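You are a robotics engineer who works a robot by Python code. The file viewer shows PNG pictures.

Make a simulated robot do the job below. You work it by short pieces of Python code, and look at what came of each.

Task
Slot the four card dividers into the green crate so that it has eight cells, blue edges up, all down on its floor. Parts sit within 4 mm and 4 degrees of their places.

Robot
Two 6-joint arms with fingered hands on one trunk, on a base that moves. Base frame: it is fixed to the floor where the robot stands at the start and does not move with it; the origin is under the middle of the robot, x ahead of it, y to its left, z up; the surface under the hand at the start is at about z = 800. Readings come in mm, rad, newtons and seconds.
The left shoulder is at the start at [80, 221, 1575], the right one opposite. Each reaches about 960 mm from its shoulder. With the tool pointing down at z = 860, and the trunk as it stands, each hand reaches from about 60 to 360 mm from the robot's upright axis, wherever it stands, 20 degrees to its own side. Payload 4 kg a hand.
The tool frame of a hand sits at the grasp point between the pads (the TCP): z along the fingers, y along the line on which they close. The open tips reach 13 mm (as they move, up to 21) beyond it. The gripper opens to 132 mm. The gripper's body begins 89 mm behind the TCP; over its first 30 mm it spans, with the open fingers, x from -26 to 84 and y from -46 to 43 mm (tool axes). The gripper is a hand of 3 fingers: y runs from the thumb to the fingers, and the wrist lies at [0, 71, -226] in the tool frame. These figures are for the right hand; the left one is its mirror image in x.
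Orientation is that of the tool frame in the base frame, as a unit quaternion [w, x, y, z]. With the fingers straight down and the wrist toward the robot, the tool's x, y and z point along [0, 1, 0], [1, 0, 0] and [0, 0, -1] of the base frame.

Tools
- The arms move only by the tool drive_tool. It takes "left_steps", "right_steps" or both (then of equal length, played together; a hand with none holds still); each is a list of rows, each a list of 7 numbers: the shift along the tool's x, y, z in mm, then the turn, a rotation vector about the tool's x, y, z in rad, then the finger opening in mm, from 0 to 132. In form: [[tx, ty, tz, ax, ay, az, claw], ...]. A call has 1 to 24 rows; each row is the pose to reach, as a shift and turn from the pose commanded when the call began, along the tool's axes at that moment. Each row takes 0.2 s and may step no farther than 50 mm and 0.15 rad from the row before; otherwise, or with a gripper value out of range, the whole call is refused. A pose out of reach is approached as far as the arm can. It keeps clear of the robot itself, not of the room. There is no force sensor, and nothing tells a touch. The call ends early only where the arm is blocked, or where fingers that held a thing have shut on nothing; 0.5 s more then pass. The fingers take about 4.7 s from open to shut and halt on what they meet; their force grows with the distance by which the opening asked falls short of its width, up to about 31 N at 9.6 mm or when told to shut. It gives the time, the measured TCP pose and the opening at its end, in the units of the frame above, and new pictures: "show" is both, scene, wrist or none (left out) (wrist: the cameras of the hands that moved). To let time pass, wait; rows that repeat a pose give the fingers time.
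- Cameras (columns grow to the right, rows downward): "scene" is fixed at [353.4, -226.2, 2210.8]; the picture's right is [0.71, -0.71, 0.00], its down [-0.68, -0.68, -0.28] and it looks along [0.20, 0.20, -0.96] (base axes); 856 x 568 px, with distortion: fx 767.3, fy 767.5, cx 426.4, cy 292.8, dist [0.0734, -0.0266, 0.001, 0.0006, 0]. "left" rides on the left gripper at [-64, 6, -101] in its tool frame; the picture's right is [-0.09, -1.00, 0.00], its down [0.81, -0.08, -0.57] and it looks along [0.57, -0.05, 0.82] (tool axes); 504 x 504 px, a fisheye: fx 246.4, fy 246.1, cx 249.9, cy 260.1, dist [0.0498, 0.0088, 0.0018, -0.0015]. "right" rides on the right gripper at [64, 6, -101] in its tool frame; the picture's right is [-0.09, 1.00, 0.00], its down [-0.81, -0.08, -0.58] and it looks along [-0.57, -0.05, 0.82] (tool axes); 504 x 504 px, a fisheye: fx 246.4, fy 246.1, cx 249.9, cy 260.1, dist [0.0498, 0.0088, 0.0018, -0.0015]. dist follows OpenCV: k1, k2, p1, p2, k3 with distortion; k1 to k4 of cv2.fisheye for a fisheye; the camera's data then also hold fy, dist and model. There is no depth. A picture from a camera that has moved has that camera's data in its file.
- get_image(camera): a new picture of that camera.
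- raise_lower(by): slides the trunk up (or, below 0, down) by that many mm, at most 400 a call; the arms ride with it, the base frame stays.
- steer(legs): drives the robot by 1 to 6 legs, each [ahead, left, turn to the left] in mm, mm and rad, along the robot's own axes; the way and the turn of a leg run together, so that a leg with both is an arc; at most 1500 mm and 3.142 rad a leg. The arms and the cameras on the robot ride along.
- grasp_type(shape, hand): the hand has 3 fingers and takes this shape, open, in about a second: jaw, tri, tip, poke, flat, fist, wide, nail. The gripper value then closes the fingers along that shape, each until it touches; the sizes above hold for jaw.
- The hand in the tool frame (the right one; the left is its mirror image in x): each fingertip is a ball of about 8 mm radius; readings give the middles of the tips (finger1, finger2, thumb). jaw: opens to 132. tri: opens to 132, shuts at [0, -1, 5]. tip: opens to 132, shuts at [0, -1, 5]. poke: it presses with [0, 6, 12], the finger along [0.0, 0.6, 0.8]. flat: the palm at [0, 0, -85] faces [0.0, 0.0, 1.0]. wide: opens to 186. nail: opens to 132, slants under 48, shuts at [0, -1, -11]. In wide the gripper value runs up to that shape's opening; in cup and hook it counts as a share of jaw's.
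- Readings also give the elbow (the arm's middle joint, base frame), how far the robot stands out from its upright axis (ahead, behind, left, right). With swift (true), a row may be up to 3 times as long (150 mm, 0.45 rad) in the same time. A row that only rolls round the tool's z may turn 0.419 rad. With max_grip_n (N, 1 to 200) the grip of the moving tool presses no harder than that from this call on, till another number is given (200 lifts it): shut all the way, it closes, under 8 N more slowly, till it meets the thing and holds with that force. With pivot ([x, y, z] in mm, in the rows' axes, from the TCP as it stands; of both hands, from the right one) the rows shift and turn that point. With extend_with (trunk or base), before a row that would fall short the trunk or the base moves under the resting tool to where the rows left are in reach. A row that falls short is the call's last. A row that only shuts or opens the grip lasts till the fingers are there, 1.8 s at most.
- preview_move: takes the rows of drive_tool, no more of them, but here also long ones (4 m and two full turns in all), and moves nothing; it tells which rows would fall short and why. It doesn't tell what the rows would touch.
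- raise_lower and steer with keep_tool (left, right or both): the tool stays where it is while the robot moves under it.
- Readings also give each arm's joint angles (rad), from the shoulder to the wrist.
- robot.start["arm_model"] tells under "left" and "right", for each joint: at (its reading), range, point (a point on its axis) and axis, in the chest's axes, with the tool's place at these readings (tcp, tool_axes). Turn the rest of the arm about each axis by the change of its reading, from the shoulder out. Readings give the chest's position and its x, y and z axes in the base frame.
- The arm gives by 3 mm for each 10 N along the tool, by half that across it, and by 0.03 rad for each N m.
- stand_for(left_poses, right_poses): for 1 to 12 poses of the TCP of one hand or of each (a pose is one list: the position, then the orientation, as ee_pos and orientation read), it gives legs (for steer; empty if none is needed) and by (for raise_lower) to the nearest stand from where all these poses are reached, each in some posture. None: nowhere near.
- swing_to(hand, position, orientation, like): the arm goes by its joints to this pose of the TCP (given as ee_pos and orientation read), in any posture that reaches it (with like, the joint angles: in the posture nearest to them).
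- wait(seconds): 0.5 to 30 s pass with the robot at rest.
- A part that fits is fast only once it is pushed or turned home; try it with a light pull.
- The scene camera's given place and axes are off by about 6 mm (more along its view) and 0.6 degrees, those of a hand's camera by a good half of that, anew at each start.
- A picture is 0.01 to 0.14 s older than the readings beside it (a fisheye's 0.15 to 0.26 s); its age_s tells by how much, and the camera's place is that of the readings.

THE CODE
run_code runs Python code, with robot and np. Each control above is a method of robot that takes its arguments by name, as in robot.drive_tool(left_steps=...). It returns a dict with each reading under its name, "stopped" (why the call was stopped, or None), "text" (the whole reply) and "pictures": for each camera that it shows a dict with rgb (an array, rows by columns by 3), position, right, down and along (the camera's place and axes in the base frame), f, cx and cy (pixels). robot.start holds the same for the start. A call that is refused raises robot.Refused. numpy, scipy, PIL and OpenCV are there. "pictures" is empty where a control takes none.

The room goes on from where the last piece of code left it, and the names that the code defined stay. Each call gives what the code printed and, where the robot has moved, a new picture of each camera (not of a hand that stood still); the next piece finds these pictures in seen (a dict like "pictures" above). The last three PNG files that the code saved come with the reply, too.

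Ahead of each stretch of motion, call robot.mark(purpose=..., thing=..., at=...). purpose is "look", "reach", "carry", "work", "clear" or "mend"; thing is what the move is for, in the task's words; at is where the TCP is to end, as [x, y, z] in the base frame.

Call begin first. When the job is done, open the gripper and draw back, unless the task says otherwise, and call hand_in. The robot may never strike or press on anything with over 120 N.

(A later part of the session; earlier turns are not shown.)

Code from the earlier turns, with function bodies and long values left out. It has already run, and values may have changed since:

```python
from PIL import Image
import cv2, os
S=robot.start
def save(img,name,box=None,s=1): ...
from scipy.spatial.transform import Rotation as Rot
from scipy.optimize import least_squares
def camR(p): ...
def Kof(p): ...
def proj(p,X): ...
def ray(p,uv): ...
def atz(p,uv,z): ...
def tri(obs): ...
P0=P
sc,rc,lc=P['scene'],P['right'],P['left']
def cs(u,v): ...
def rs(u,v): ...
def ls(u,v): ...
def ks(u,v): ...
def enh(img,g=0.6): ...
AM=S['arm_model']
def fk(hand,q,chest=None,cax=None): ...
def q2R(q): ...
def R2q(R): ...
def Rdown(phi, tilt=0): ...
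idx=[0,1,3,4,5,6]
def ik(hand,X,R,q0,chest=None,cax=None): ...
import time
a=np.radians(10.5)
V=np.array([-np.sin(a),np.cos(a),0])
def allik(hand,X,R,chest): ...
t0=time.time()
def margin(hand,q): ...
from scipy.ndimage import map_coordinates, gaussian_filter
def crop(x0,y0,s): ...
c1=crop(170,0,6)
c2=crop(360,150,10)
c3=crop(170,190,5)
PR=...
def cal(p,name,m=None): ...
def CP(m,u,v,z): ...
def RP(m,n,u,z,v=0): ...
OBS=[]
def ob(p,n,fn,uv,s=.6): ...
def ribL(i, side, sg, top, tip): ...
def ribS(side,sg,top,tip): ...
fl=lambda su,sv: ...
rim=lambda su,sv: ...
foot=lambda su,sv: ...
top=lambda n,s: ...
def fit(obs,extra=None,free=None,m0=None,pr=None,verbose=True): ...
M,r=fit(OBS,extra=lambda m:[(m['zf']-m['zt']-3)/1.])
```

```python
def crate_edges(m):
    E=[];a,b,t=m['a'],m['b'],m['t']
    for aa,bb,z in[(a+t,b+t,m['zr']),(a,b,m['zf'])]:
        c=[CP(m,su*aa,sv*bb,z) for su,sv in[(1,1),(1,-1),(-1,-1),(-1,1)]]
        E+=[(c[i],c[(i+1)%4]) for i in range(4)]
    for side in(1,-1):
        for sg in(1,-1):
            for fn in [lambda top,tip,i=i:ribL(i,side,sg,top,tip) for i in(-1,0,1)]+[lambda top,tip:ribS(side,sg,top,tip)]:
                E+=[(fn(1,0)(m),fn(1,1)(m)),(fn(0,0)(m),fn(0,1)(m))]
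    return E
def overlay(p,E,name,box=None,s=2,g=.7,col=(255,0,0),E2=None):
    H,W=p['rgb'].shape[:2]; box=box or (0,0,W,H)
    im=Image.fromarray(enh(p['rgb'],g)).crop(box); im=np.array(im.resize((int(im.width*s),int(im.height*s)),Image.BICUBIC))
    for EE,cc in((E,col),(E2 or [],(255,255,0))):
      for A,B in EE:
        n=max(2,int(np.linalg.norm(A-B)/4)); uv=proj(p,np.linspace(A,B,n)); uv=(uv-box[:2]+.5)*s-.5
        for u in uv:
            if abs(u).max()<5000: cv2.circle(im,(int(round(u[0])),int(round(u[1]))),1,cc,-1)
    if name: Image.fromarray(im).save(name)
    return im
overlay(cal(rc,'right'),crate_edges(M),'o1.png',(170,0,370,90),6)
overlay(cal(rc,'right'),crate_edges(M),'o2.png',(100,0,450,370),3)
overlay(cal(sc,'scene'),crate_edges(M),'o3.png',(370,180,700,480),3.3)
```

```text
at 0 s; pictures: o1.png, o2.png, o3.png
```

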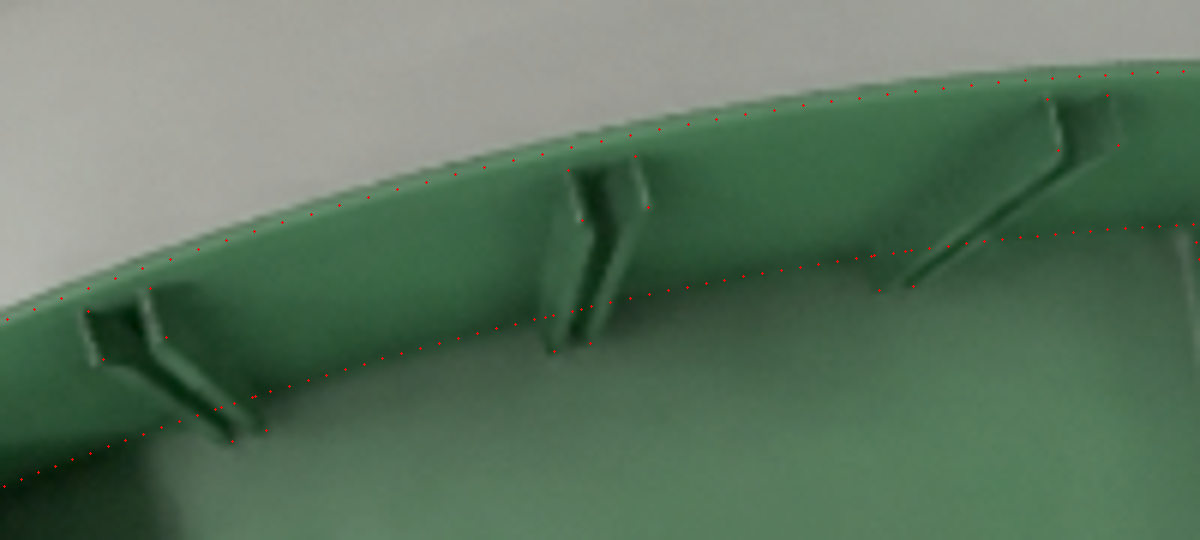

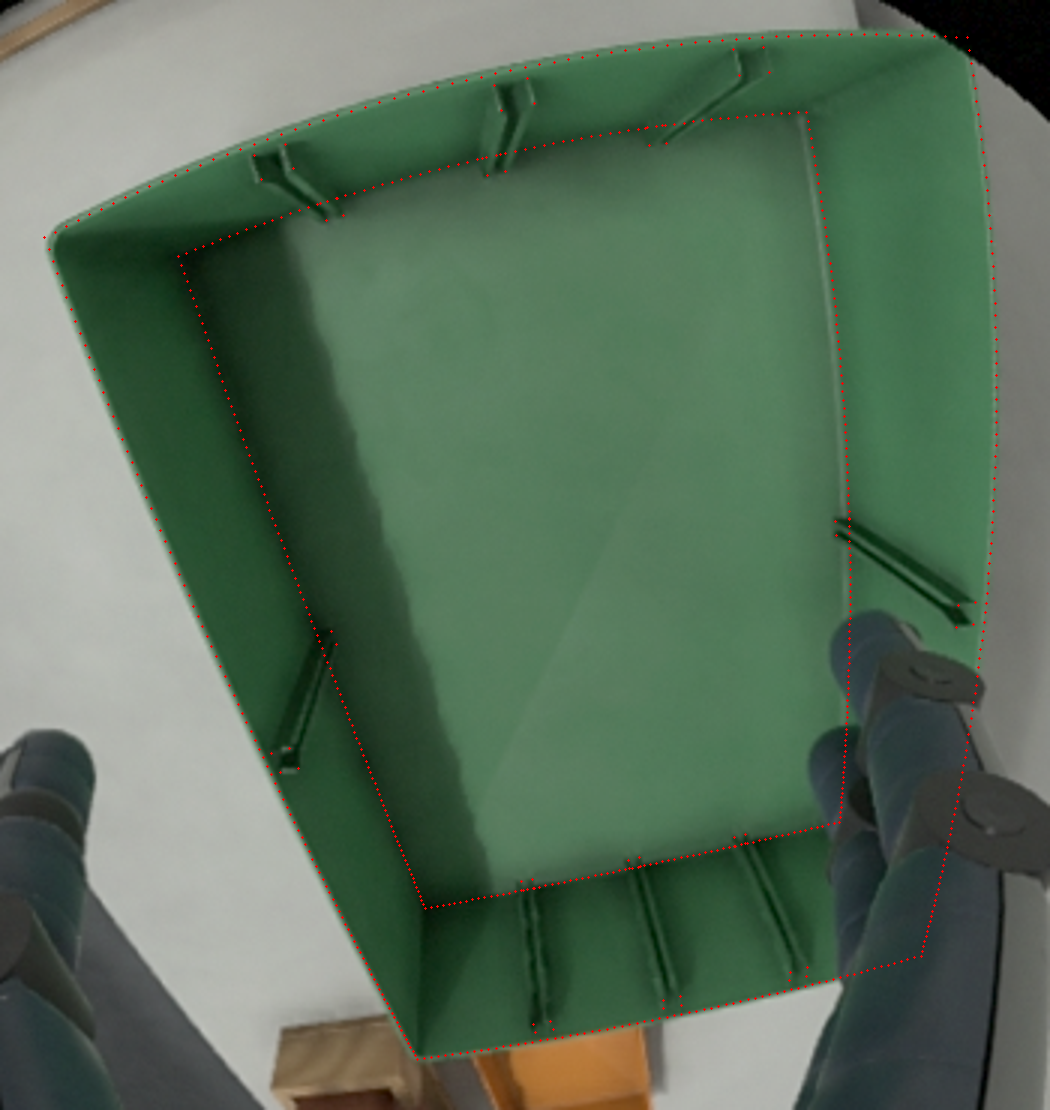

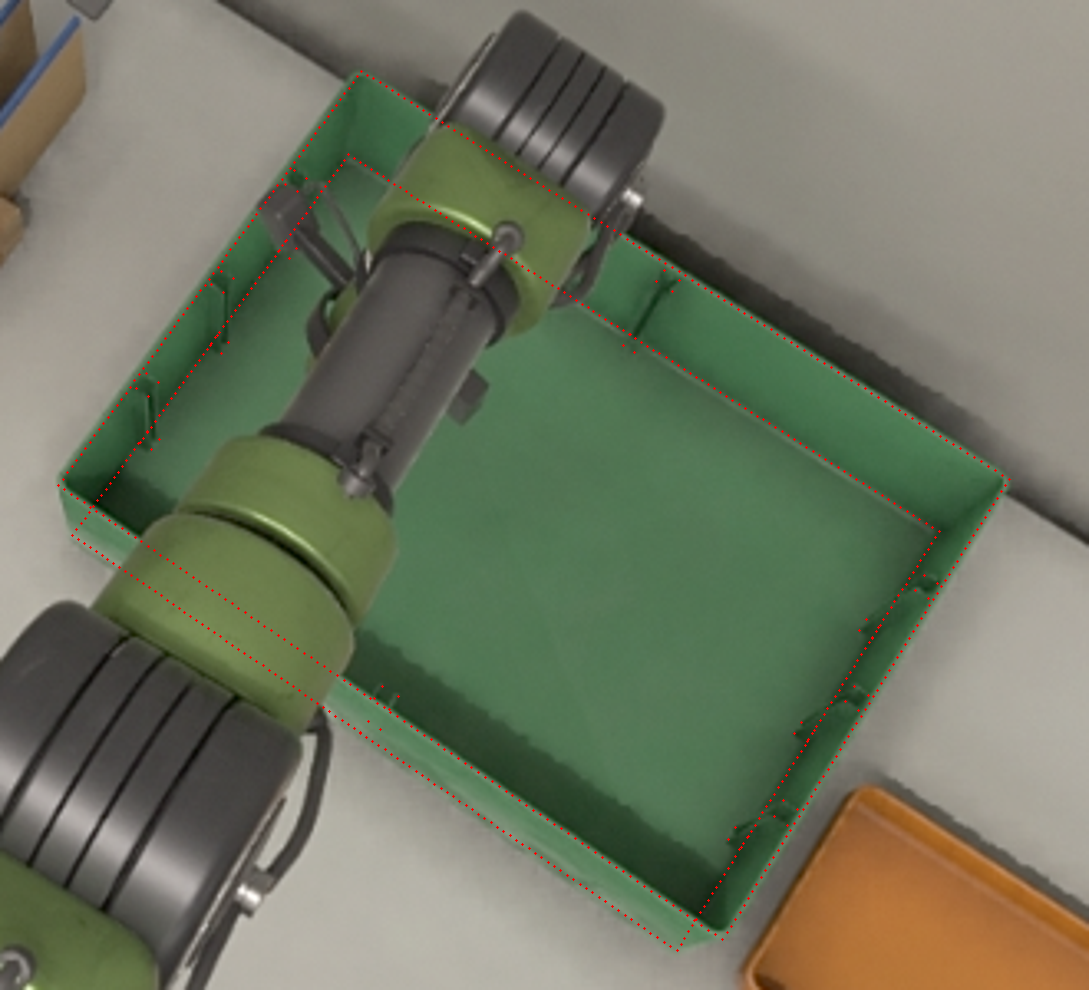

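```python
a=np.radians(9.8); U=np.array([np.cos(a),np.sin(a),0]); V=np.array([-np.sin(a),np.cos(a),0])
def Rl(phi,lean): # lean>0: wrist toward tool -x
    return Rdown(phi,lean)
print(Rl(-80,20))
def evalset(hand,sh,fw,dz,lean,off,names):
    ch=np.array(S['chest position'])+[0,0,dz]-sh*V+fw*U; out=[]
    T=dict(S=((528,265),-80.2),A=((540,195),-80.2),C=((522,299),-80.2),pS=((715,-129),-80.2),p1=((646,-141),-170.2),p3=((784,-117),-170.2))
    for n in names:
        X,phi=T[n]; R0=Rdown(phi); R=Rl(phi,lean); s=n+':'
        for z in(895,1045):
            q0=[0,0.8,0,1,-0.6,-1.5,-1.8] if hand=='left' else [0,0.8,0,1,0.6,-1.5,2.2]
            q,e=ik(hand,np.array([X[0],X[1],z])+off*R0[:,0],R,q0,ch)
            m=margin(hand,q); s+=(f'{m.min():.2f}j{idx[m.argmin()]+1} ' if e<1 else f'X{e:.0f} ')
        out.append(s)
    print(hand,sh,fw,dz,lean,off,'|',' '.join(out))
alln=['S','pS','A','C','p1','p3']
for sh in(140,200,260):
  for dz in(0,-50,-100):
    for lean in(0,12,24):
        evalset('left',sh,0,dz,lean,-35,alln)
for dz in(-50,-100,-150,-200):
    for lean,off in((-10,35),(0,35),(0,-35),(12,-35)):
        evalset('right',0,0,dz,lean,off,alln)
```

```text
[[ 0.93  0.17  0.34]
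 [ 0.16 -0.98  0.06]
 [ 0.34  0.   -0.94]]
left 140 0 0 0 -35 | S:0.60j6 0.26j6  pS:X61 0.18j4  A:0.49j6 0.15j6  C:0.66j6 0.31j6  p1:0.73j7 0.47j7  p3:X49 0.47j7 
left 140 0 0 12 -35 | S:0.76j6 0.42j6  pS:X40 0.19j6  A:0.63j6 0.30j6  C:0.82j6 0.48j6  p1:0.60j7 0.46j7  p3:X39 0.38j7 
left 140 0 0 24 -35 | S:0.96j6 0.58j4  pS:X25 0.23j6  A:0.80j6 0.48j6  C:1.03j6 0.60j4  p1:0.39j7 0.42j7  p3:X36 0.27j7 
left 140 0 -50 0 -35 | S:0.48j6 0.15j6  pS:X39 0.06j6  A:0.37j6 0.05j6  C:0.54j6 0.21j6  p1:0.61j7 0.42j7  p3:X23 0.39j7 
left 140 0 -50 12 -35 | S:0.65j6 0.31j6  pS:X16 0.07j6  A:0.52j6 0.19j6  C:0.71j6 0.36j6  p1:0.53j7 0.43j7  p3:X12 0.35j7 
left 140 0 -50 24 -35 | S:0.85j6 0.46j4  pS:0.29j4 0.13j6  A:0.70j6 0.37j6  C:0.89j4 0.48j4  p1:0.41j7 0.43j7  p3:X8 0.30j7 
left 140 0 -100 0 -35 | S:0.37j6 0.05j6  pS:X18 X14  A:0.26j6 X14  C:0.42j6 0.10j6  p1:0.53j7 0.37j7  p3:0.18j4 0.35j7 
left 140 0 -100 12 -35 | S:0.53j6 0.19j6  pS:0.37j6 X9  A:0.41j6 0.08j6  C:0.59j6 0.24j6  p1:0.49j7 0.41j7  p3:0.42j7 0.33j7 
left 140 0 -100 24 -35 | S:0.72j4 0.36j4  pS:0.36j6 0.04j6  A:0.59j6 0.26j6  C:0.73j4 0.38j4  p1:0.41j7 0.43j7  p3:0.23j7 0.32j7 
left 200 0 0 0 -35 | S:0.70j6 0.35j6  pS:X39 0.13j6  A:0.58j6 0.24j6  C:0.75j6 0.40j6  p1:0.56j7 0.36j7  p3:X32 0.32j7 
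left 200 0 0 12 -35 | S:0.87j6 0.52j6  pS:X16 0.16j6  A:0.74j6 0.40j6  C:0.92j6 0.56j6  p1:0.40j7 0.33j7  p3:X24 0.25j7 
left 200 0 0 24 -35 | S:1.06j2 0.61j4  pS:0.18j4 0.24j6  A:0.93j6 0.58j4  C:1.09j2 0.64j4  p1:0.17j7 0.28j7  p3:X29 0.15j7 
left 200 0 -50 0 -35 | S:0.58j6 0.24j6  pS:X16 0.00j6  A:0.47j6 0.14j6  C:0.63j6 0.29j6  p1:0.47j7 0.31j7  p3:X6 0.27j7 
left 200 0 -50 12 -35 | S:0.75j6 0.40j6  pS:0.46j6 0.05j6  A:0.63j6 0.29j6  C:0.80j6 0.44j6  p1:0.37j7 0.32j7  p3:0.29j7 0.24j7 
left 200 0 -50 24 -35 | S:0.90j4 0.50j4  pS:0.48j6 0.14j6  A:0.83j6 0.46j4  C:0.93j4 0.53j4  p1:0.22j7 0.30j7  p3:X5 0.19j7 
left 200 0 -100 0 -35 | S:0.46j6 0.14j6  pS:0.31j6 X29  A:0.35j6 0.03j6  C:0.52j6 0.18j6  p1:0.41j7 0.27j7  p3:0.40j7 0.24j7 
left 200 0 -100 12 -35 | S:0.63j6 0.28j6  pS:0.29j6 X12  A:0.52j6 0.18j6  C:0.68j6 0.32j6  p1:0.35j7 0.30j7  p3:0.26j7 0.23j7 
left 200 0 -100 24 -35 | S:0.75j4 0.39j4  pS:0.34j6 0.05j6  A:0.72j6 0.36j4  C:0.78j4 0.43j4  p1:0.25j7 0.32j7  p3:0.09j7 0.22j7 
left 260 0 0 0 -35 | S:0.79j6 0.44j6  pS:X20 0.10j6  A:0.68j6 0.34j6  C:0.85j6 0.49j6  p1:0.38j7 0.23j7  p3:X18 0.19j7 
left 260 0 0 12 -35 | S:0.96j6 0.60j6  pS:0.41j4 0.17j6  A:0.85j6 0.50j6  C:1.02j6 0.64j6  p1:0.20j7 0.19j7  p3:X13 0.12j7 
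left 260 0 0 24 -35 | S:1.12j2 0.67j4  pS:0.63j6 0.27j6  A:1.05j6 0.61j4  C:1.16j1 0.72j4  p1:X6 0.13j7  p3:X35 0.03j7 
left 260 0 -50 0 -35 | S:0.67j6 0.33j6  pS:0.40j4 X2  A:0.56j6 0.23j6  C:0.72j6 0.38j6  p1:0.32j7 0.20j7  p3:0.34j7 0.16j7 
left 260 0 -50 12 -35 | S:0.84j6 0.48j6  pS:0.42j6 0.07j6  A:0.73j6 0.38j6  C:0.89j6 0.52j6  p1:0.20j7 0.19j7  p3:0.09j7 0.12j7 
left 260 0 -50 24 -35 | S:0.96j4 0.56j4  pS:0.48j6 0.17j6  A:0.89j4 0.49j4  C:1.01j4 0.60j4  p1:0.03j7 0.17j7  p3:X19 0.08j7 
left 260 0 -100 0 -35 | S:0.55j6 0.22j6  pS:0.24j6 X31  A:0.45j6 0.12j6  C:0.61j6 0.27j6  p1:0.27j7 0.16j7  p3:0.24j7 0.13j7 
left 260 0 -100 12 -35 | S:0.72j6 0.36j6  pS:0.28j6 X7  A:0.62j6 0.26j6  C:0.77j6 0.40j6  p1:0.19j7 0.19j7  p3:0.11j7 0.13j7 
left 260 0 -100 24 -35 | S:0.81j4 0.46j4  pS:0.37j6 0.08j6  A:0.74j4 0.39j4  C:0.85j4 0.51j4  p1:0.09j7 0.20j7  p3:X7 0.12j7 
right 0 0 -50 -10 35 | S:X62 X7  pS:X86 X34  A:X39 0.58j6  C:X74 X20  p1:0.13j7 X5  p3:X38 0.03j7 
right 0 0 -50 0 35 | S:X37 0.70j4  pS:X58 X5  A:X13 0.61j6  C:X51 0.46j4  p1:0.01j7 X8  p3:X33 X7 
right 0 0 -50 0 -35 | S:0.44j4 0.64j6  pS:X10 0.23j6  A:0.81j4 0.52j6  C:X9 0.71j6  p1:X29 X41  p3:X36 X33 
right 0 0 -50 12 -35 | S:0.80j4 0.74j6  pS:0.68j6 0.31j6  A:1.01j6 0.63j6  C:0.61j4 0.80j6  p1:X53 X44  p3:X62 X48 
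right 0 0 -100 -10 35 | S:X41 0.46j4  pS:X66 X22  A:X18 0.46j6  C:X54 X8  p1:0.06j7 X15  p3:X15 X3 
right 0 0 -100 0 35 | S:X15 0.64j6  pS:X38 0.36j6  A:0.52j4 0.50j6  C:X29 0.69j4  p1:X2 X12  p3:X10 X10 
right 0 0 -100 0 -35 | S:0.79j4 0.53j6  pS:0.50j6 0.13j6  A:0.75j6 0.41j6  C:0.60j4 0.60j6  p1:X33 X44  p3:X20 X37 
right 0 0 -100 12 -35 | S:1.00j6 0.62j6  pS:0.53j6 0.22j6  A:0.88j6 0.52j6  C:0.89j4 0.68j6  p1:X51 X40  p3:X54 X45 
right 0 0 -150 -10 35 | S:X23 0.53j6  pS:X49 X12  A:0.27j4 0.37j6  C:X36 0.36j4  p1:0.02j7 X24  p3:0.13j7 X11 
right 0 0 -150 0 35 | S:0.40j4 0.54j6  pS:X20 0.24j6  A:0.73j6 0.40j6  C:X10 0.62j6  p1:X5 X15  p3:X3 X13 
right 0 0 -150 0 -35 | S:0.76j6 0.43j6  pS:0.35j6 0.04j6  A:0.63j6 0.31j6  C:0.83j6 0.49j6  p1:X37 X47  p3:X22 X41 
right 0 0 -150 12 -35 | S:0.86j6 0.51j6  pS:0.42j6 0.13j6  A:0.75j6 0.41j6  C:0.91j7 0.57j6  p1:X48 X35  p3:X51 X42 
right 0 0 -200 -10 35 | S:X7 0.43j6  pS:X34 X5  A:0.58j6 0.28j6  C:X20 0.54j6  p1:X5 X34  p3:0.03j7 X19 
right 0 0 -200 0 35 | S:0.70j4 0.44j6  pS:X5 0.14j6  A:0.61j6 0.31j6  C:0.46j4 0.52j6  p1:X8 X18  p3:X7 X16 
right 0 0 -200 0 -35 | S:0.64j6 0.34j6  pS:0.23j6 X10  A:0.52j6 0.22j6  C:0.71j6 0.40j6  p1:X41 X49  p3:X33 X43 
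right 0 0 -200 12 -35 | S:0.74j6 0.41j6  pS:0.31j6 0.05j6  A:0.63j6 0.30j6  C:0.80j6 0.47j6  p1:X44 X28  p3:X48 X38
at 0 s; pictures: none, as the robot has not moved
```

```python
robot.mark(purpose='reach',thing='short card divider (stand between rack and green crate)',at=[756,34,1061])
r=robot.steer(legs=[[28,-187,0]])
print(r['text'])
LAST=r
P1={c:robot.get_image(camera=c)['pictures'][c] for c in('scene','left','right')}
for c in('left','right'): print(c,{k:v for k,v in P1[c].items() if k in('position','right','down','along','age_s')})
```

```text
time: 2.2
left_ee_pos: [758.0, 31.2, 1062.2]
left_orientation: [0.174, 0.685, 0.685, 0.174]
left_opening: 131.7
left_shape: jaw
left_fingertips: [[-12.8, 74.3, 5.5], [11.7, 74.3, 5.3], [0.2, -75.3, 4.3]]
left_joint angles: [0.0, 0.639, 0.0, 1.042, 0.0, -1.878, 0.0]
left_elbow: [361.1, 33.9, 1296.2]
right_ee_pos: [682.5, -254.6, 1057.9]
right_orientation: [-0.001, 0.708, 0.706, -0.002]
right_opening: 131.6
right_shape: jaw
right_fingertips: [[12.0, 74.1, 5.7], [-12.5, 74.2, 5.3], [0.0, -74.7, 3.5]]
right_joint angles: [-0.237, 1.0, 0.0, 0.333, 0.168, -2.012, 0.257]
right_elbow: [433.9, -328.1, 1404.3]
trunk travel left (down, up): [-827.0, 13.0]
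robot x, y, heading: [30.2, -187.6, -0.003]
stands out: [808.0, 290.0, 291.0, 309.0]
chest position: [33.7, -187.9, 1574.4]
chest axes: [[1.0, -0.0018, -0.0043], [0.0018, 1.0, 0.0011], [0.0043, -0.0011, 1.0]]
left {'position': array([ 713.5,  -31.7, 1153.8]), 'right': array([-0.88, -0.09, -0.48]), 'down': array([-0.34,  0.81,  0.47]), 'along': array([ 0.34,  0.57, -0.74]), 'age_s': 0.243}
right {'position': array([ 688.2, -189.8, 1158.9]), 'right': array([ 1.  , -0.09, -0.  ]), 'down': array([-0.08, -0.82,  0.57]), 'along': array([-0.06, -0.57, -0.82]), 'age_s': 0.192}
at 2 s; pictures: scene, right, left
```

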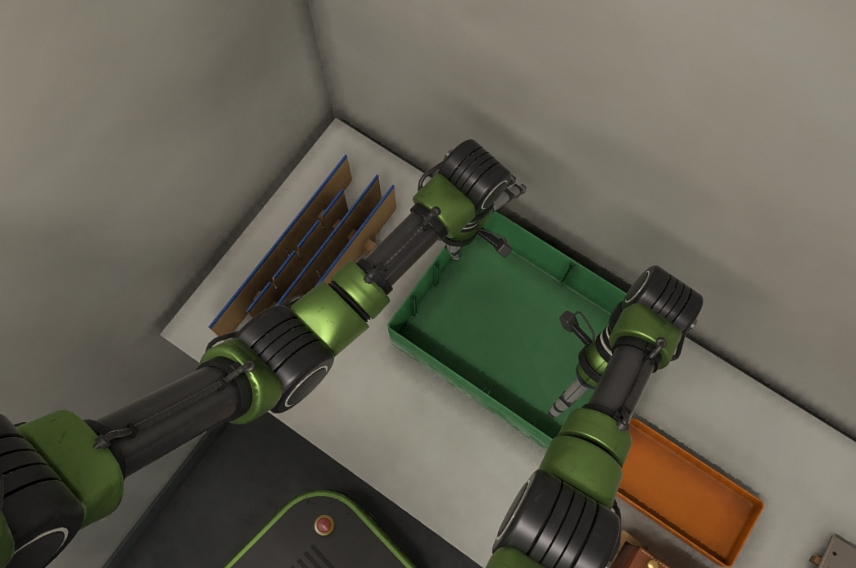

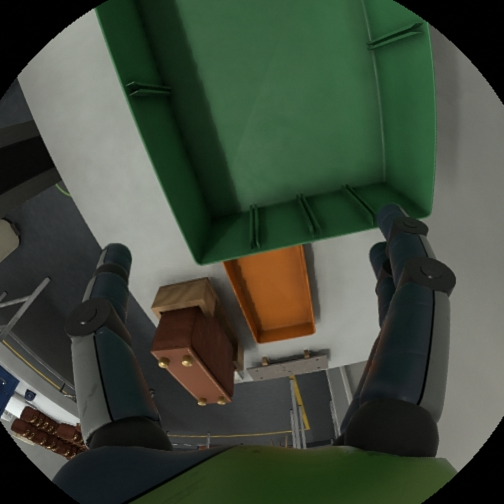

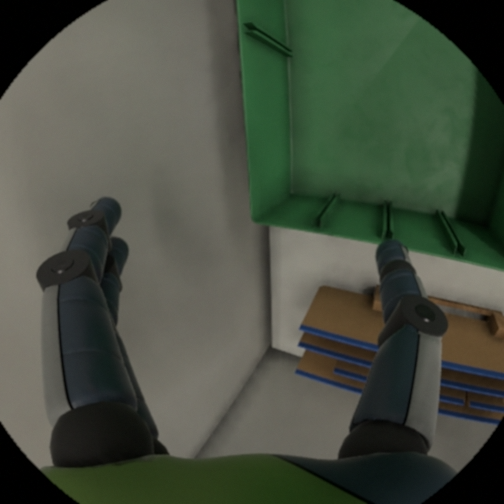

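```python
PICS={}
def addpic(key,p,cam):
    PICS[key]=(p,cam)
    if cam!='scene':
        for k in 'xyz':
            PR[key+'_t'+k]=(0,.6);PR[key+'_r'+k]=(0,.1);M[key+'_t'+k]=0.;M[key+'_r'+k]=0.
def getc(key,m=None):
    m=m or M;p,cam=PICS[key];q=cal(p,cam,m)
    return cal(q,key,m) if cam!='scene' else q
for i,PP in enumerate((P0,P1)):
    for c in PP: addpic(c[0]+str(i),PP[c],c)
PR['pit']=(70.5,3);M['pit']=70.5;PR['t']=(4,2)
def ribL(i,side,sg,top,tip):
    return lambda m:CP(m,i*m['pit']+sg*(m['gt'] if top else m['gb']),side*(m['b']-tip*m['rd']),m['zg'] if top else m['zf'])
def samp(img,uv): return np.stack([map_coordinates(img[...,k].astype(float),[uv[...,1],uv[...,0]],order=1,mode='nearest') for k in range(3)],-1)
def isgreen(c): return (c[...,1]>1.22*c[...,0])&(c[...,1]>1.15*c[...,2])&(c[...,1]>25)
def isgray(c): return (abs(c[...,1]-c[...,0])<.12*c[...,0])&(abs(c[...,1]-c[...,2])<.2*c[...,0])&(c[...,0]>70)
def profiles(key,fn,ts,w,m=None):
    q=getc(key,m);A,B=fn(m or M);X=A+ts[:,None]*(B-A);uv=proj(q,X);d=proj(q,X+(B-A)*1e-3)-uv;d/=np.linalg.norm(d,axis=1)[:,None];n=np.c_[-d[:,1],d[:,0]]
    H,W=q['rgb'].shape[:2];ok=(uv[:,0]>w+1)&(uv[:,0]<W-w-2)&(uv[:,1]>w+1)&(uv[:,1]<H-w-2)
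    if q['model']=='fisheye': ok&=np.hypot(uv[:,0]-q['cx'],uv[:,1]-q['cy'])<285
    s=np.arange(-w,w+.01,.25);pr=samp(q['rgb'],uv[:,None]+s[None,:,None]*n[:,None])
    return uv,n,ok,s,pr
def edge_green(key,fn,N=40,w=6,t0=.04,t1=.96):
    ts=np.linspace(t0,t1,N);uv,n,ok,s,pr=profiles(key,fn,ts,w);T=[];UV=[];NN=[]
    for i in np.where(ok)[0]:
        c=pr[i]
        if isgreen(c[0]) and isgray(c[-1]): sg=1
        elif isgreen(c[-1]) and isgray(c[0]): sg=-1
        else: continue
        g=np.gradient(gaussian_filter(c[:,0]*.4+c[:,1]*.4+c[:,2]*.2,2))*sg;j=g.argmax()
        if j<6 or j>len(s)-7 or g[j]<1.2: continue
        ww=np.clip(g[j-4:j+5]-g[j]*.5,0,None);o=(ww*s[j-4:j+5]).sum()/ww.sum()
        T.append(ts[i]);UV.append(uv[i]+o*n[i]);NN.append(n[i])
    return (key,fn,np.array(T),np.array(UV),np.array(NN)) if len(T)>2 else None
def line_blue(key,fn,N=40,w=6,t0=.03,t1=.97):
    ts=np.linspace(t0,t1,N);uv,n,ok,s,pr=profiles(key,fn,ts,w);T=[];UV=[];NN=[]
    for i in np.where(ok)[0]:
        c=pr[i];g=c[:,2]-c[:,1];j=g.argmax()
        if g[j]<22 or g[0]>8 or g[-1]>8: continue
        ww=np.clip(g-g[j]*.3,0,None);o=(ww*s).sum()/ww.sum()
        T.append(ts[i]);UV.append(uv[i]+o*n[i]);NN.append(n[i])
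    return (key,fn,np.array(T),np.array(UV),np.array(NN)) if len(T)>2 else None
def sil_edges(key):
    q=getc(key);out=[];a=np.radians(M['cyaw']);d=q['position'][:2]-[M['cx'],M['cy']];cu=d[0]*np.cos(a)+d[1]*np.sin(a);cv=-d[0]*np.sin(a)+d[1]*np.cos(a)
    for s in(1,-1):
        if s*cu<M['a']: out.append(lambda m,s=s:(CP(m,s*(m['a']+m['t']),-m['b'],m['zr']),CP(m,s*(m['a']+m['t']),m['b'],m['zr'])))
        if s*cv<M['b']: out.append(lambda m,s=s:(CP(m,-m['a'],s*(m['b']+m['t']),m['zr']),CP(m,m['a'],s*(m['b']+m['t']),m['zr'])))
    return out
bl=lambda n:(lambda m:(RP(m,n,-m['Ls' if n=='S' else 'Ll'],m['ztop']-2),RP(m,n,m['Ls' if n=='S' else 'Ll'],m['ztop']-2)))
keyof={id(sc):'s0',id(rc):'r0',id(lc):'l0'}
PTS=[(keyof[id(p)],fn,uv,s) for p,n,fn,uv,s in OBS]
# redo the left-wall ribs with pitch parameter, drop doubtful picks
PTS=PTS[18:]
for i,pts in zip((-1,0,1),[[(84,312),(94,365),(145,289),(155,343)],[(573,170),(581,220),(637,158),(647,208)],[(1050,98),(1059,138),(1110,95),(1119,135)]]):
    for (sg,tp,tip),uv in zip([(-1,1,0),(-1,1,1),(1,1,0),(1,1,1)],pts): PTS.append(('r0',ribL(i,1,sg,tp,tip),np.array(c1(*uv)),.6))
PTS=[o for k,o in enumerate(PTS) if k not in (21,22,23,24,25,26,27,32)]
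def fit2(pts,lines,extra=None,free=None,m0=None,pr=None,show=None,ls=.8):
    m0=dict(m0 or M); pr=pr or PR; keys=free or list(pr)
    def parts(m):
        r=[];cache={}
        def G(k):
            if k not in cache: cache[k]=getc(k,m)
            return cache[k]
        for k,fn,uv,s in pts: r.append((proj(G(k),fn(m))[0]-uv)/s)
        for k,fn,T,UV,NN in lines:
            A,B=fn(m);X=A+T[:,None]*(B-A);r.append(((proj(G(k),X)-UV)*NN).sum(1)/ls)
        return r
    def f(x):
        m=dict(m0); m.update(zip(keys,x)); r=parts(m)
        r.append([(m[k]-pr[k][0])/pr[k][1] for k in keys])
        if extra: r.append(extra(m))
        return np.concatenate(r)
    r=least_squares(f,[m0[k] for k in keys],loss='soft_l1',f_scale=1.,x_scale=[min(pr[k][1],3) for k in keys],max_nfev=40)
    sd=np.sqrt(np.diag(np.linalg.pinv(r.jac.T@r.jac))); m=dict(m0); m.update(zip(keys,map(float,r.x)))
    print(' '.join(f'{k}={m[k]:.2f}±{s:.2f}' for k,s in zip(keys,sd) if (show is None and k.split('_')[0] not in PICS) or (show and (show=='all' or k in show))))
    return m,parts(m)
def collect(keys):
    L=[]
    for k in keys:
        L+=[edge_green(k,fn) for fn in sil_edges(k)]
    return [l for l in L if l]
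ex=lambda m:[(m['zf']-m['zt']-3.5)/1.]
for it in range(2):
    LG=collect(PICS); LB=[l for l in [line_blue(k,bl(n),w=5 if k[0]=='s' else 7) for k in('s0','s1','l0','l1') for n in 'ABSC'] if l]
    M,parts=fit2(PTS,LG+LB,ex)
for l,p in zip(LG+LB,parts[len(PTS):]): print(l[0],len(p),round(p.mean()*.8,2),round(p.std()*.8,2),end=' | ')
print(); print(np.array(parts[:len(PTS)]).T)
overlay(getc('r1'),crate_edges(M),'o1.png',(90,0,450,280),3.3)
overlay(getc('l1'),crate_edges(M)+[bl(n)(M) for n in 'ABSC'],'o2.png',(230,0,504,440),2.6)
```

```text
cx=715.85±1.84 cy=-130.44±2.23 cyaw=9.58±0.16 a=141.50±0.84 b=202.71±1.08 t=4.52±0.38 zr=918.50±3.02 zf=800.00±3.41 zt=796.60±3.54 zg=916.54±3.01 rd=7.34±0.44 gt=4.82±0.18 gb=3.93±0.45 ryaw=9.90±0.18 ztop=914.31±4.03 Ll=202.52±1.34 Ls=142.09±1.20 Ax=538.38±2.15 Ay=199.57±2.96 Bx=532.06±2.18 By=235.49±3.09 Sx=525.42±2.26 Sy=271.28±3.26 Cx=519.24±2.26 Cy=306.81±3.42 scene_tx=3.62±5.11 scene_rx=0.32±0.18 scene_ty=-0.89±4.18 scene_ry=0.15±0.21 scene_tz=-21.49±6.33 scene_rz=0.58±0.17 left_tx=0.07±1.78 left_rx=-0.02±0.17 left_ty=1.18±2.25 left_ry=-0.06±0.17 left_tz=5.78±4.01 left_rz=-0.00±0.15 right_tx=-0.49±1.78 right_rx=0.23±0.15 right_ty=0.66±2.19 right_ry=0.04±0.15 right_tz=3.85±2.63 right_rz=-0.08±0.15 pit=72.51±0.49
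cx=715.39±1.87 cy=-130.40±2.25 cyaw=9.55±0.16 a=141.43±0.82 b=202.51±1.07 t=4.59±0.38 zr=917.81±3.06 zf=799.43±3.45 zt=796.05±3.57 zg=916.11±3.06 rd=7.37±0.43 gt=4.82±0.18 gb=3.93±0.45 ryaw=9.83±0.18 ztop=914.02±4.12 Ll=202.24±1.33 Ls=141.87±1.20 Ax=538.55±2.17 Ay=199.33±2.99 Bx=532.24±2.19 By=235.21±3.12 Sx=525.62±2.27 Sy=270.96±3.28 Cx=519.43±2.27 Cy=306.43±3.45 scene_tx=3.27±4.97 scene_rx=0.33±0.18 scene_ty=-0.47±4.12 scene_ry=0.17±0.20 scene_tz=-19.43±6.25 scene_rz=0.65±0.17 left_tx=-0.19±1.80 left_rx=0.05±0.17 left_ty=1.23±2.30 left_ry=0.05±0.17 left_tz=6.00±4.11 left_rz=-0.03±0.15 right_tx=-0.63±1.81 right_rx=0.29±0.15 right_ty=0.63±2.19 right_ry=-0.02±0.16 right_tz=4.65±2.71 right_rz=-0.07±0.15 pit=72.49±0.49
s0 36 0.16 0.14 | s0 27 0.0 0.36 | r0 21 0.72 0.99 | r0 36 0.04 0.11 | r0 36 0.15 0.31 | r0 15 -0.32 0.11 | s1 25 -0.32 0.61 | l1 11 0.06 1.74 | l1 33 -0.04 0.45 | r1 19 -0.11 0.78 | r1 28 -0.02 0.39 | r1 15 -0.04 0.47 | s0 40 0.05 0.06 | s0 35 -0.01 0.08 | s0 33 -0.02 0.08 | s0 36 0.03 0.04 | s1 22 0.03 0.06 | s1 30 -0.02 0.1 | s1 33 -0.02 0.07 | s1 40 0.04 0.04 | l0 18 -0.03 0.13 | l0 19 -0.03 0.22 | l0 12 0.06 0.23 | l0 15 -0.08 0.08 | l1 19 -0.08 0.08 | l1 19 0.07 0.1 | l1 18 0.03 0.09 | l1 20 -0.01 0.09 | 
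[[-1.24 -1.39 -0.5  -0.2  -1.64 -1.84 -3.75 -2.24 -0.03  1.03  0.29  1.32  1.74  0.92 -0.05 -0.18 -1.19 -1.18  1.64 -1.4  -0.41 -1.   -0.4  -0.49 -1.27  0.5
   0.06 -0.39  0.17 -0.11 -0.53 -0.78 -0.47  0.35  0.25 -0.09 -0.09 -1.27 -0.02 -0.99  0.22 -2.08 -0.69 -1.52 -0.76 -0.44  0.   -0.39 -0.05]
 [-0.31  0.81  0.1   0.93  0.97  0.51  2.45  0.8   0.35 -1.19  0.82  0.76 -0.06 -0.03  0.16  0.09  0.08  0.31  2.18 -0.18  0.87 -1.15 -0.65  1.98 -1.59  1.55
  -0.47 -0.39 -0.28 -0.1   0.1  -0.56 -0.24 -0.47 -0.22 -1.03  0.11  0.19 -2.04  0.35 -2.07  0.   -0.9  -0.47 -1.35  0.36  2.15  0.07  1.8 ]]
at 2 s; pictures: o1.png, o2.png
```

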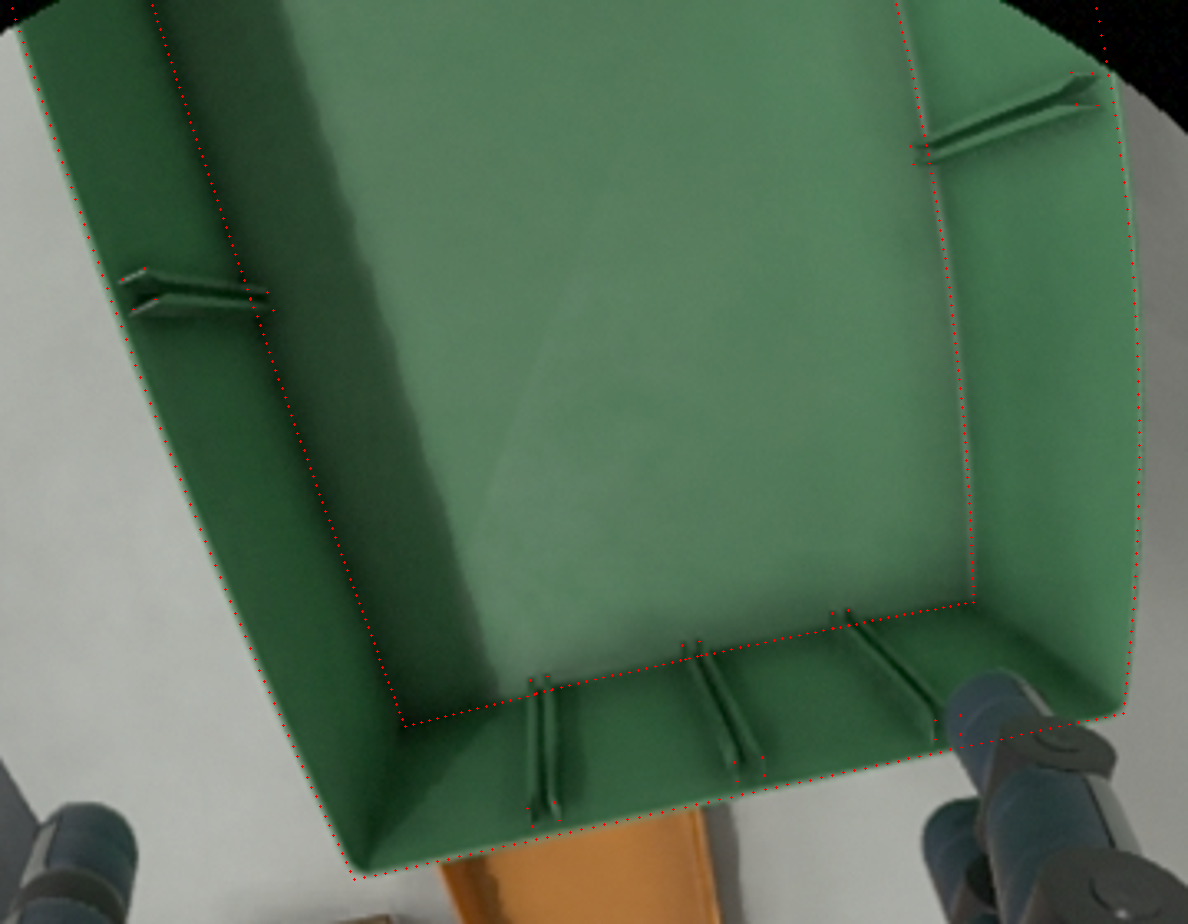

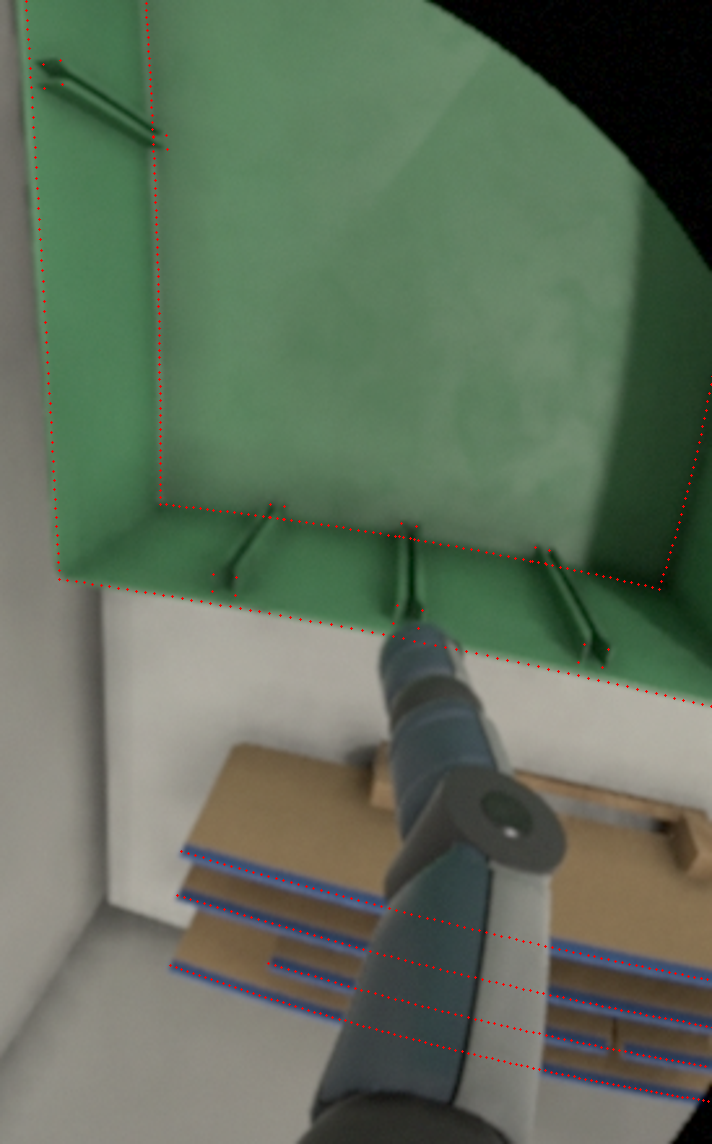

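```python
print('tall',tri([(getc('r0'),rs(450,895)),(getc('r1'),(163,364))]),tri([(getc('r0'),rs(492,891)),(getc('r1'),(187,362))]),tri([(getc('r0'),rs(420,796)),(getc('r1'),(153,309))]))
def pose(r,h): return np.array(r[h+'_ee_pos'],float),q2R(r[h+'_orientation'])
def torows(start,path):
    X0,R0=start
    return [[*map(float,R0.T@(X-X0)),*map(float,Rot.from_matrix(R0.T@R).as_rotvec()),float(g)] for X,R,g in path]
def steps(start,path):
    pp=[start]+[p[:2] for p in path]
    return max(np.linalg.norm(b[0]-a[0]) for a,b in zip(pp,pp[1:])),max(Rot.from_matrix(a[1].T@b[1]).magnitude() for a,b in zip(pp,pp[1:]))
def ease(n):
    t=np.arange(1,n+1)/n; return .5*t+.5*(3*t**2-2*t**3)
def jpath(h,r,X,R,g,n,qg):
    ch,ca=r['chest position'],r['chest axes']; X0,R0=pose(r,h)
    q0=np.array(r[h+'_joint angles']); q1,e=ik(h,X,R,qg,ch,ca); print(h,'goal',q1,e,margin(h,q1))
    x0,r0,_=fk(h,q0,ch,ca); dv=Rot.from_matrix(R0@r0.T).as_rotvec(); out=[]
    for s in ease(n):
        x,T,_=fk(h,q0+s*(q1-q0),ch,ca); T=Rot.from_matrix(T).as_matrix()
        out.append((x+(1-s)*(X0-x0),Rot.from_rotvec((1-s)*dv).as_matrix()@T,g))
    out[-1]=(X,R,g); return out
def lpath(start,X,R,g,n):
    X0,R0=start; dv=Rot.from_matrix(R@R0.T).as_rotvec()
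    return [(X0+s*(X-X0),Rot.from_rotvec(s*dv).as_matrix()@R0,g) for s in ease(n)]
def check(h,r,path,dz=0):
    q=np.array(r[h+'_joint angles']);o=[]
    for X,R,g in path:
        q,e=ik(h,X,R,q,np.array(r['chest position'])+[0,0,dz],r['chest axes']);m=margin(h,q);o.append(f'{m.min():.2f}j{idx[m.argmin()]+1}' if e<1 else f'X{e:.0f}')
    print(h,' '.join(o))
XL=RP(M,'S',-36,1040);RL=Rl(M['ryaw']-90,20)
XR=np.array([490,-376,1125.]);RR=Rdown(133)
pl=lpath(pose(LAST,'left'),XL,RL,20,21);check('left',LAST,pl)
pl=jpath('left',LAST,XL,RL,20,21,[0,0.8,0,1,-0.6,-1.5,-1.8])
pr_=jpath('right',LAST,XR,RR,132,21,[0,0.3,0,1.6,-0.6,-1.5,-1.8])
for a_,b_ in zip(pl[::2],pr_[::2]): print(a_[0],a_[1][:,2],b_[0],b_[1][:,2])
print(steps(pose(LAST,'left'),pl),steps(pose(LAST,'right'),pr_))
print(robot.preview_move(left_steps=torows(pose(LAST,'left'),pl),right_steps=torows(pose(LAST,'right'),pr_))['text'])
```

```text
tall (array([ 507.28, -536.05,  943.52]), [0.8, 0.8]) (array([ 550.32, -534.38,  939.37]), [1.0, 1.0]) (array([ 468.27, -506.37,  840.12]), [0.5, 0.5])
left 0.13j6 0.11j6 0.09j6 0.07j6 0.05j6 0.05j6 0.05j6 0.05j6 0.07j6 0.10j6 0.13j6 0.17j6 0.22j6 0.28j6 0.34j6 0.40j6 0.46j6 0.51j6 0.57j6 0.61j6 0.65j6
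left goal [ 0.44 -0.07  0.    1.91 -0.6  -1.35 -1.73] 9.852675774934309e-11 [1.43 1.08 0.66 2.26 0.65 1.28]
right goal [-0.25 -0.    0.    2.14 -0.61 -1.72 -2.3 ] 1.217321100374499e-07 [1.62 1.15 0.42 2.25 0.29 0.7 ]
[ 756.61   38.47 1059.78] [ 0.49 -0.01 -0.87] [ 687.54 -251.89 1053.79] [ 0.03  0.03 -1.  ]
[ 751.07   57.59 1054.  ] [ 0.53 -0.03 -0.85] [ 697.51 -245.3  1045.5 ] [ 0.1   0.11 -0.99]
[ 740.19   81.35 1047.8 ] [ 0.56 -0.06 -0.82] [ 702.73 -238.79 1039.75] [ 0.16  0.21 -0.96]
[ 722.44  107.98 1041.9 ] [ 0.59 -0.09 -0.81] [ 698.44 -235.1  1038.31] [ 0.19  0.31 -0.93]
[ 697.24  135.87 1036.75] [ 0.59 -0.1  -0.8 ] [ 682.24 -237.27 1041.31] [ 0.18  0.38 -0.91]
[ 665.2   163.63 1032.75] [ 0.58 -0.11 -0.81] [ 654.98 -247.69 1048.17] [ 0.14  0.41 -0.9 ]
[ 628.12  190.18 1030.38] [ 0.54 -0.1  -0.83] [ 620.14 -267.02 1058.59] [ 0.09  0.38 -0.92]
[ 588.68  214.51 1030.11] [ 0.49 -0.07 -0.87] [ 582.32 -293.61 1072.61] [ 0.04  0.31 -0.95]
[ 550.16  235.66 1032.11] [ 0.44 -0.03 -0.9 ] [ 545.79 -323.8  1089.84] [ 0.02  0.2  -0.98]
[ 516.13  252.7  1035.83] [ 0.38  0.02 -0.92] [ 514.02 -352.84 1108.45] [ 0.    0.09 -1.  ]
[ 490.15  264.81 1040.  ] [ 0.34  0.06 -0.94] [ 490. -376. 1125.] [ 0.  0. -1.]
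(np.float64(23.269918161194603), 0.09028376604272893) (np.float64(25.296163829359898), 0.15068787373457587)
every row is in reach
left fingertips at the last pose, as now bent (base frame): [[491.0, 192.0, 1031.0], [514.0, 196.0, 1040.0], [477.0, 341.0, 1036.0]]
right fingertips at the last pose, as now bent (base frame): [[427.0, -330.0, 1123.0], [444.0, -313.0, 1123.0], [537.0, -430.0, 1124.0]]
at 2 s; pictures: scene
```

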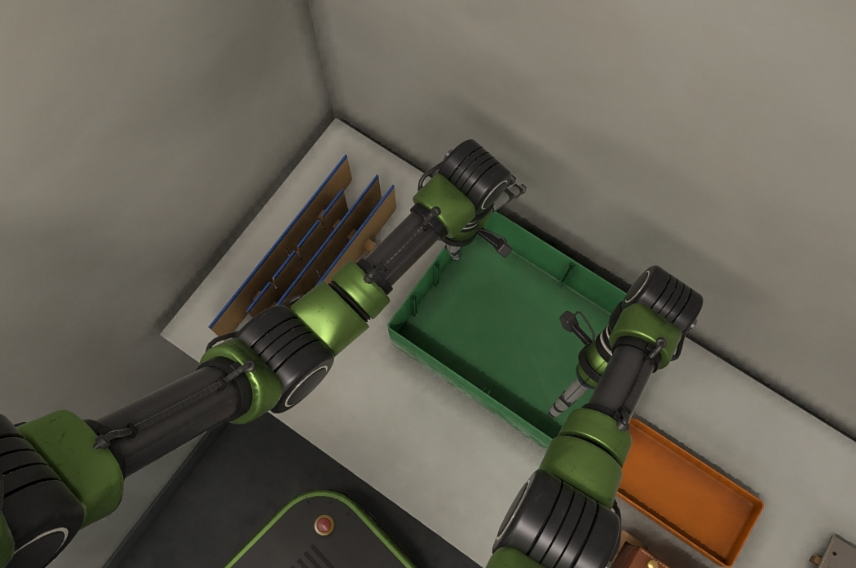

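```python
n=23
pl=jpath('left',LAST,XL,RL,20,n,[0,0.8,0,1,-0.6,-1.5,-1.8])
pr_=jpath('right',LAST,XR,RR,132,n,[0,0.3,0,1.6,-0.6,-1.5,-1.8])
def straighten(h,path):
    l=lpath(pose(LAST,h),path[-1][0],path[-1][1],path[-1][2],len(path)); return [(a[0],b[1],b[2]) for a,b in zip(l,path)]
pl2,pr2=straighten('left',pl),straighten('right',pr_)
check('left',LAST,pl2);check('right',LAST,pr2)
t=robot.preview_move(left_steps=torows(pose(LAST,'left'),pl2),right_steps=torows(pose(LAST,'right'),pr2))['text'];print(t[:200])
if not t.startswith('every row is in reach'):
    pr2=pr_; t=robot.preview_move(left_steps=torows(pose(LAST,'left'),pl2),right_steps=torows(pose(LAST,'right'),pr2))['text'];print(t[:200])
assert t.startswith('every row is in reach')
robot.mark(purpose='reach',thing='short card divider',at=[float(XL[0]),float(XL[1]),965.])
r=robot.drive_tool(left_steps=torows(pose(LAST,'left'),pl2),right_steps=torows(pose(LAST,'right'),pr2))
print(r['text']);LAST=r
def snap(tag,cams=('scene','left','right')):
    for c in cams: addpic(c[0]+str(tag),robot.get_image(camera=c)['pictures'][c],c)
snap(2)
if r['stopped'] is None and np.linalg.norm(pose(r,'left')[0]-XL)<8 and np.linalg.norm(pose(r,'right')[0]-XR)<8:
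    r=robot.raise_lower(by=-75);print(r['text']);LAST=r;snap(3)
```

```text
left goal [ 0.44 -0.07  0.    1.91 -0.6  -1.35 -1.73] 9.852675774934309e-11 [1.43 1.08 0.66 2.26 0.65 1.28]
right goal [-0.25 -0.    0.    2.14 -0.61 -1.72 -2.3 ] 1.217321100374499e-07 [1.62 1.15 0.42 2.25 0.29 0.7 ]
left 0.14j6 0.14j6 0.14j6 0.14j6 0.15j6 0.16j6 0.18j6 0.20j6 0.22j6 0.25j6 0.29j6 0.32j6 0.36j6 0.39j6 0.43j6 0.46j6 0.50j6 0.53j6 0.56j6 0.59j6 0.62j6 0.64j6 0.65j6
right X5 X16 X28 X41 X52 X57 X56 X50 X42 X33 X23 X13 X3 0.03j6 0.07j6 0.10j6 0.14j6 0.17j6 0.20j6 0.23j6 0.25j6 0.27j6 0.29j6
right hand would fall short: row 1, 2, 3, 4, 5, 6, 7, 8, 9, 10, 11, 12, 13, 14, 15, 16, 17, 18, 19, 20, 21, 22, 23 (row 1: joint 5 at its end (1 is at the shoulder); short by 6.0 mm and 0.052 rad; ano
every row is in reach
left fingertips at the last pose, as now bent (base frame): [[491.0, 192.0, 1031.0], [514.0, 196.0, 1040.0], [477.0, 341.0, 1036.0]]
right fingertips at the last pose, as now ben
time: 8.1
left_ee_pos: [487.9, 265.9, 1039.4]
left_orientation: [-0.011, 0.981, 0.085, 0.173]
left_opening: 18.8
left_shape: jaw
left_fingertips: [[-12.3, 17.9, 6.4], [11.9, 17.6, 6.3], [-0.1, -18.7, 3.3]]
left_joint angles: [0.447, -0.079, 0.0, 1.923, -0.592, -1.354, -1.73]
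left_elbow: [114.4, 41.9, 1195.9]
right_ee_pos: [484.8, -375.3, 1127.1]
right_orientation: [0.002, -0.366, 0.931, 0.0]
right_opening: 131.6
right_shape: jaw
right_fingertips: [[12.0, 74.1, 5.7], [-12.5, 74.2, 5.3], [0.0, -74.7, 3.5]]
right_joint angles: [-0.248, -0.021, 0.0, 2.168, -0.606, -1.726, -2.299]
right_elbow: [138.1, -399.9, 1198.9]
left joints allow a turn about the tool's z of: [1.047, -1.047]
right joints allow a turn about the tool's z of: [0.524, -0.698]
trunk travel left (down, up): [-827.0, 13.0]
robot x, y, heading: [30.1, -187.4, -0.003]
stands out: [524.0, 290.0, 514.0, 307.0]
chest position: [29.6, -185.0, 1574.9]
chest axes: [[1.0, -0.0014, -0.0016], [0.0014, 1.0, -0.0004], [0.0016, 0.0004, 1.0]]
time: 9.7
left_ee_pos: [488.8, 266.4, 964.3]
left_orientation: [-0.011, 0.981, 0.085, 0.173]
left_opening: 18.8
left_shape: jaw
left_fingertips: [[-12.3, 17.9, 6.4], [11.9, 17.6, 6.3], [-0.1, -18.7, 3.3]]
left_joint angles: [0.447, -0.079, 0.0, 1.923, -0.59, -1.354, -1.731]
left_elbow: [112.7, 35.7, 1125.0]
right_ee_pos: [485.9, -376.2, 1052.1]
right_orientation: [0.002, -0.366, 0.931, 0.0]
right_opening: 131.6
right_shape: jaw
right_fingertips: [[12.0, 74.1, 5.7], [-12.5, 74.2, 5.3], [0.0, -74.7, 3.5]]
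right_joint angles: [-0.248, -0.021, 0.0, 2.169, -0.604, -1.726, -2.3]
right_elbow: [136.6, -400.5, 1121.8]
trunk travel left (down, up): [-752.0, 88.0]
robot x, y, heading: [30.1, -187.4, -0.003]
stands out: [524.0, 290.0, 514.0, 307.0]
chest position: [30.6, -186.3, 1499.8]
chest axes: [[1.0, -0.0014, -0.0016], [0.0014, 1.0, -0.0005], [0.0016, 0.0005, 1.0]]
at 10 s; pictures: scene, right, left
```

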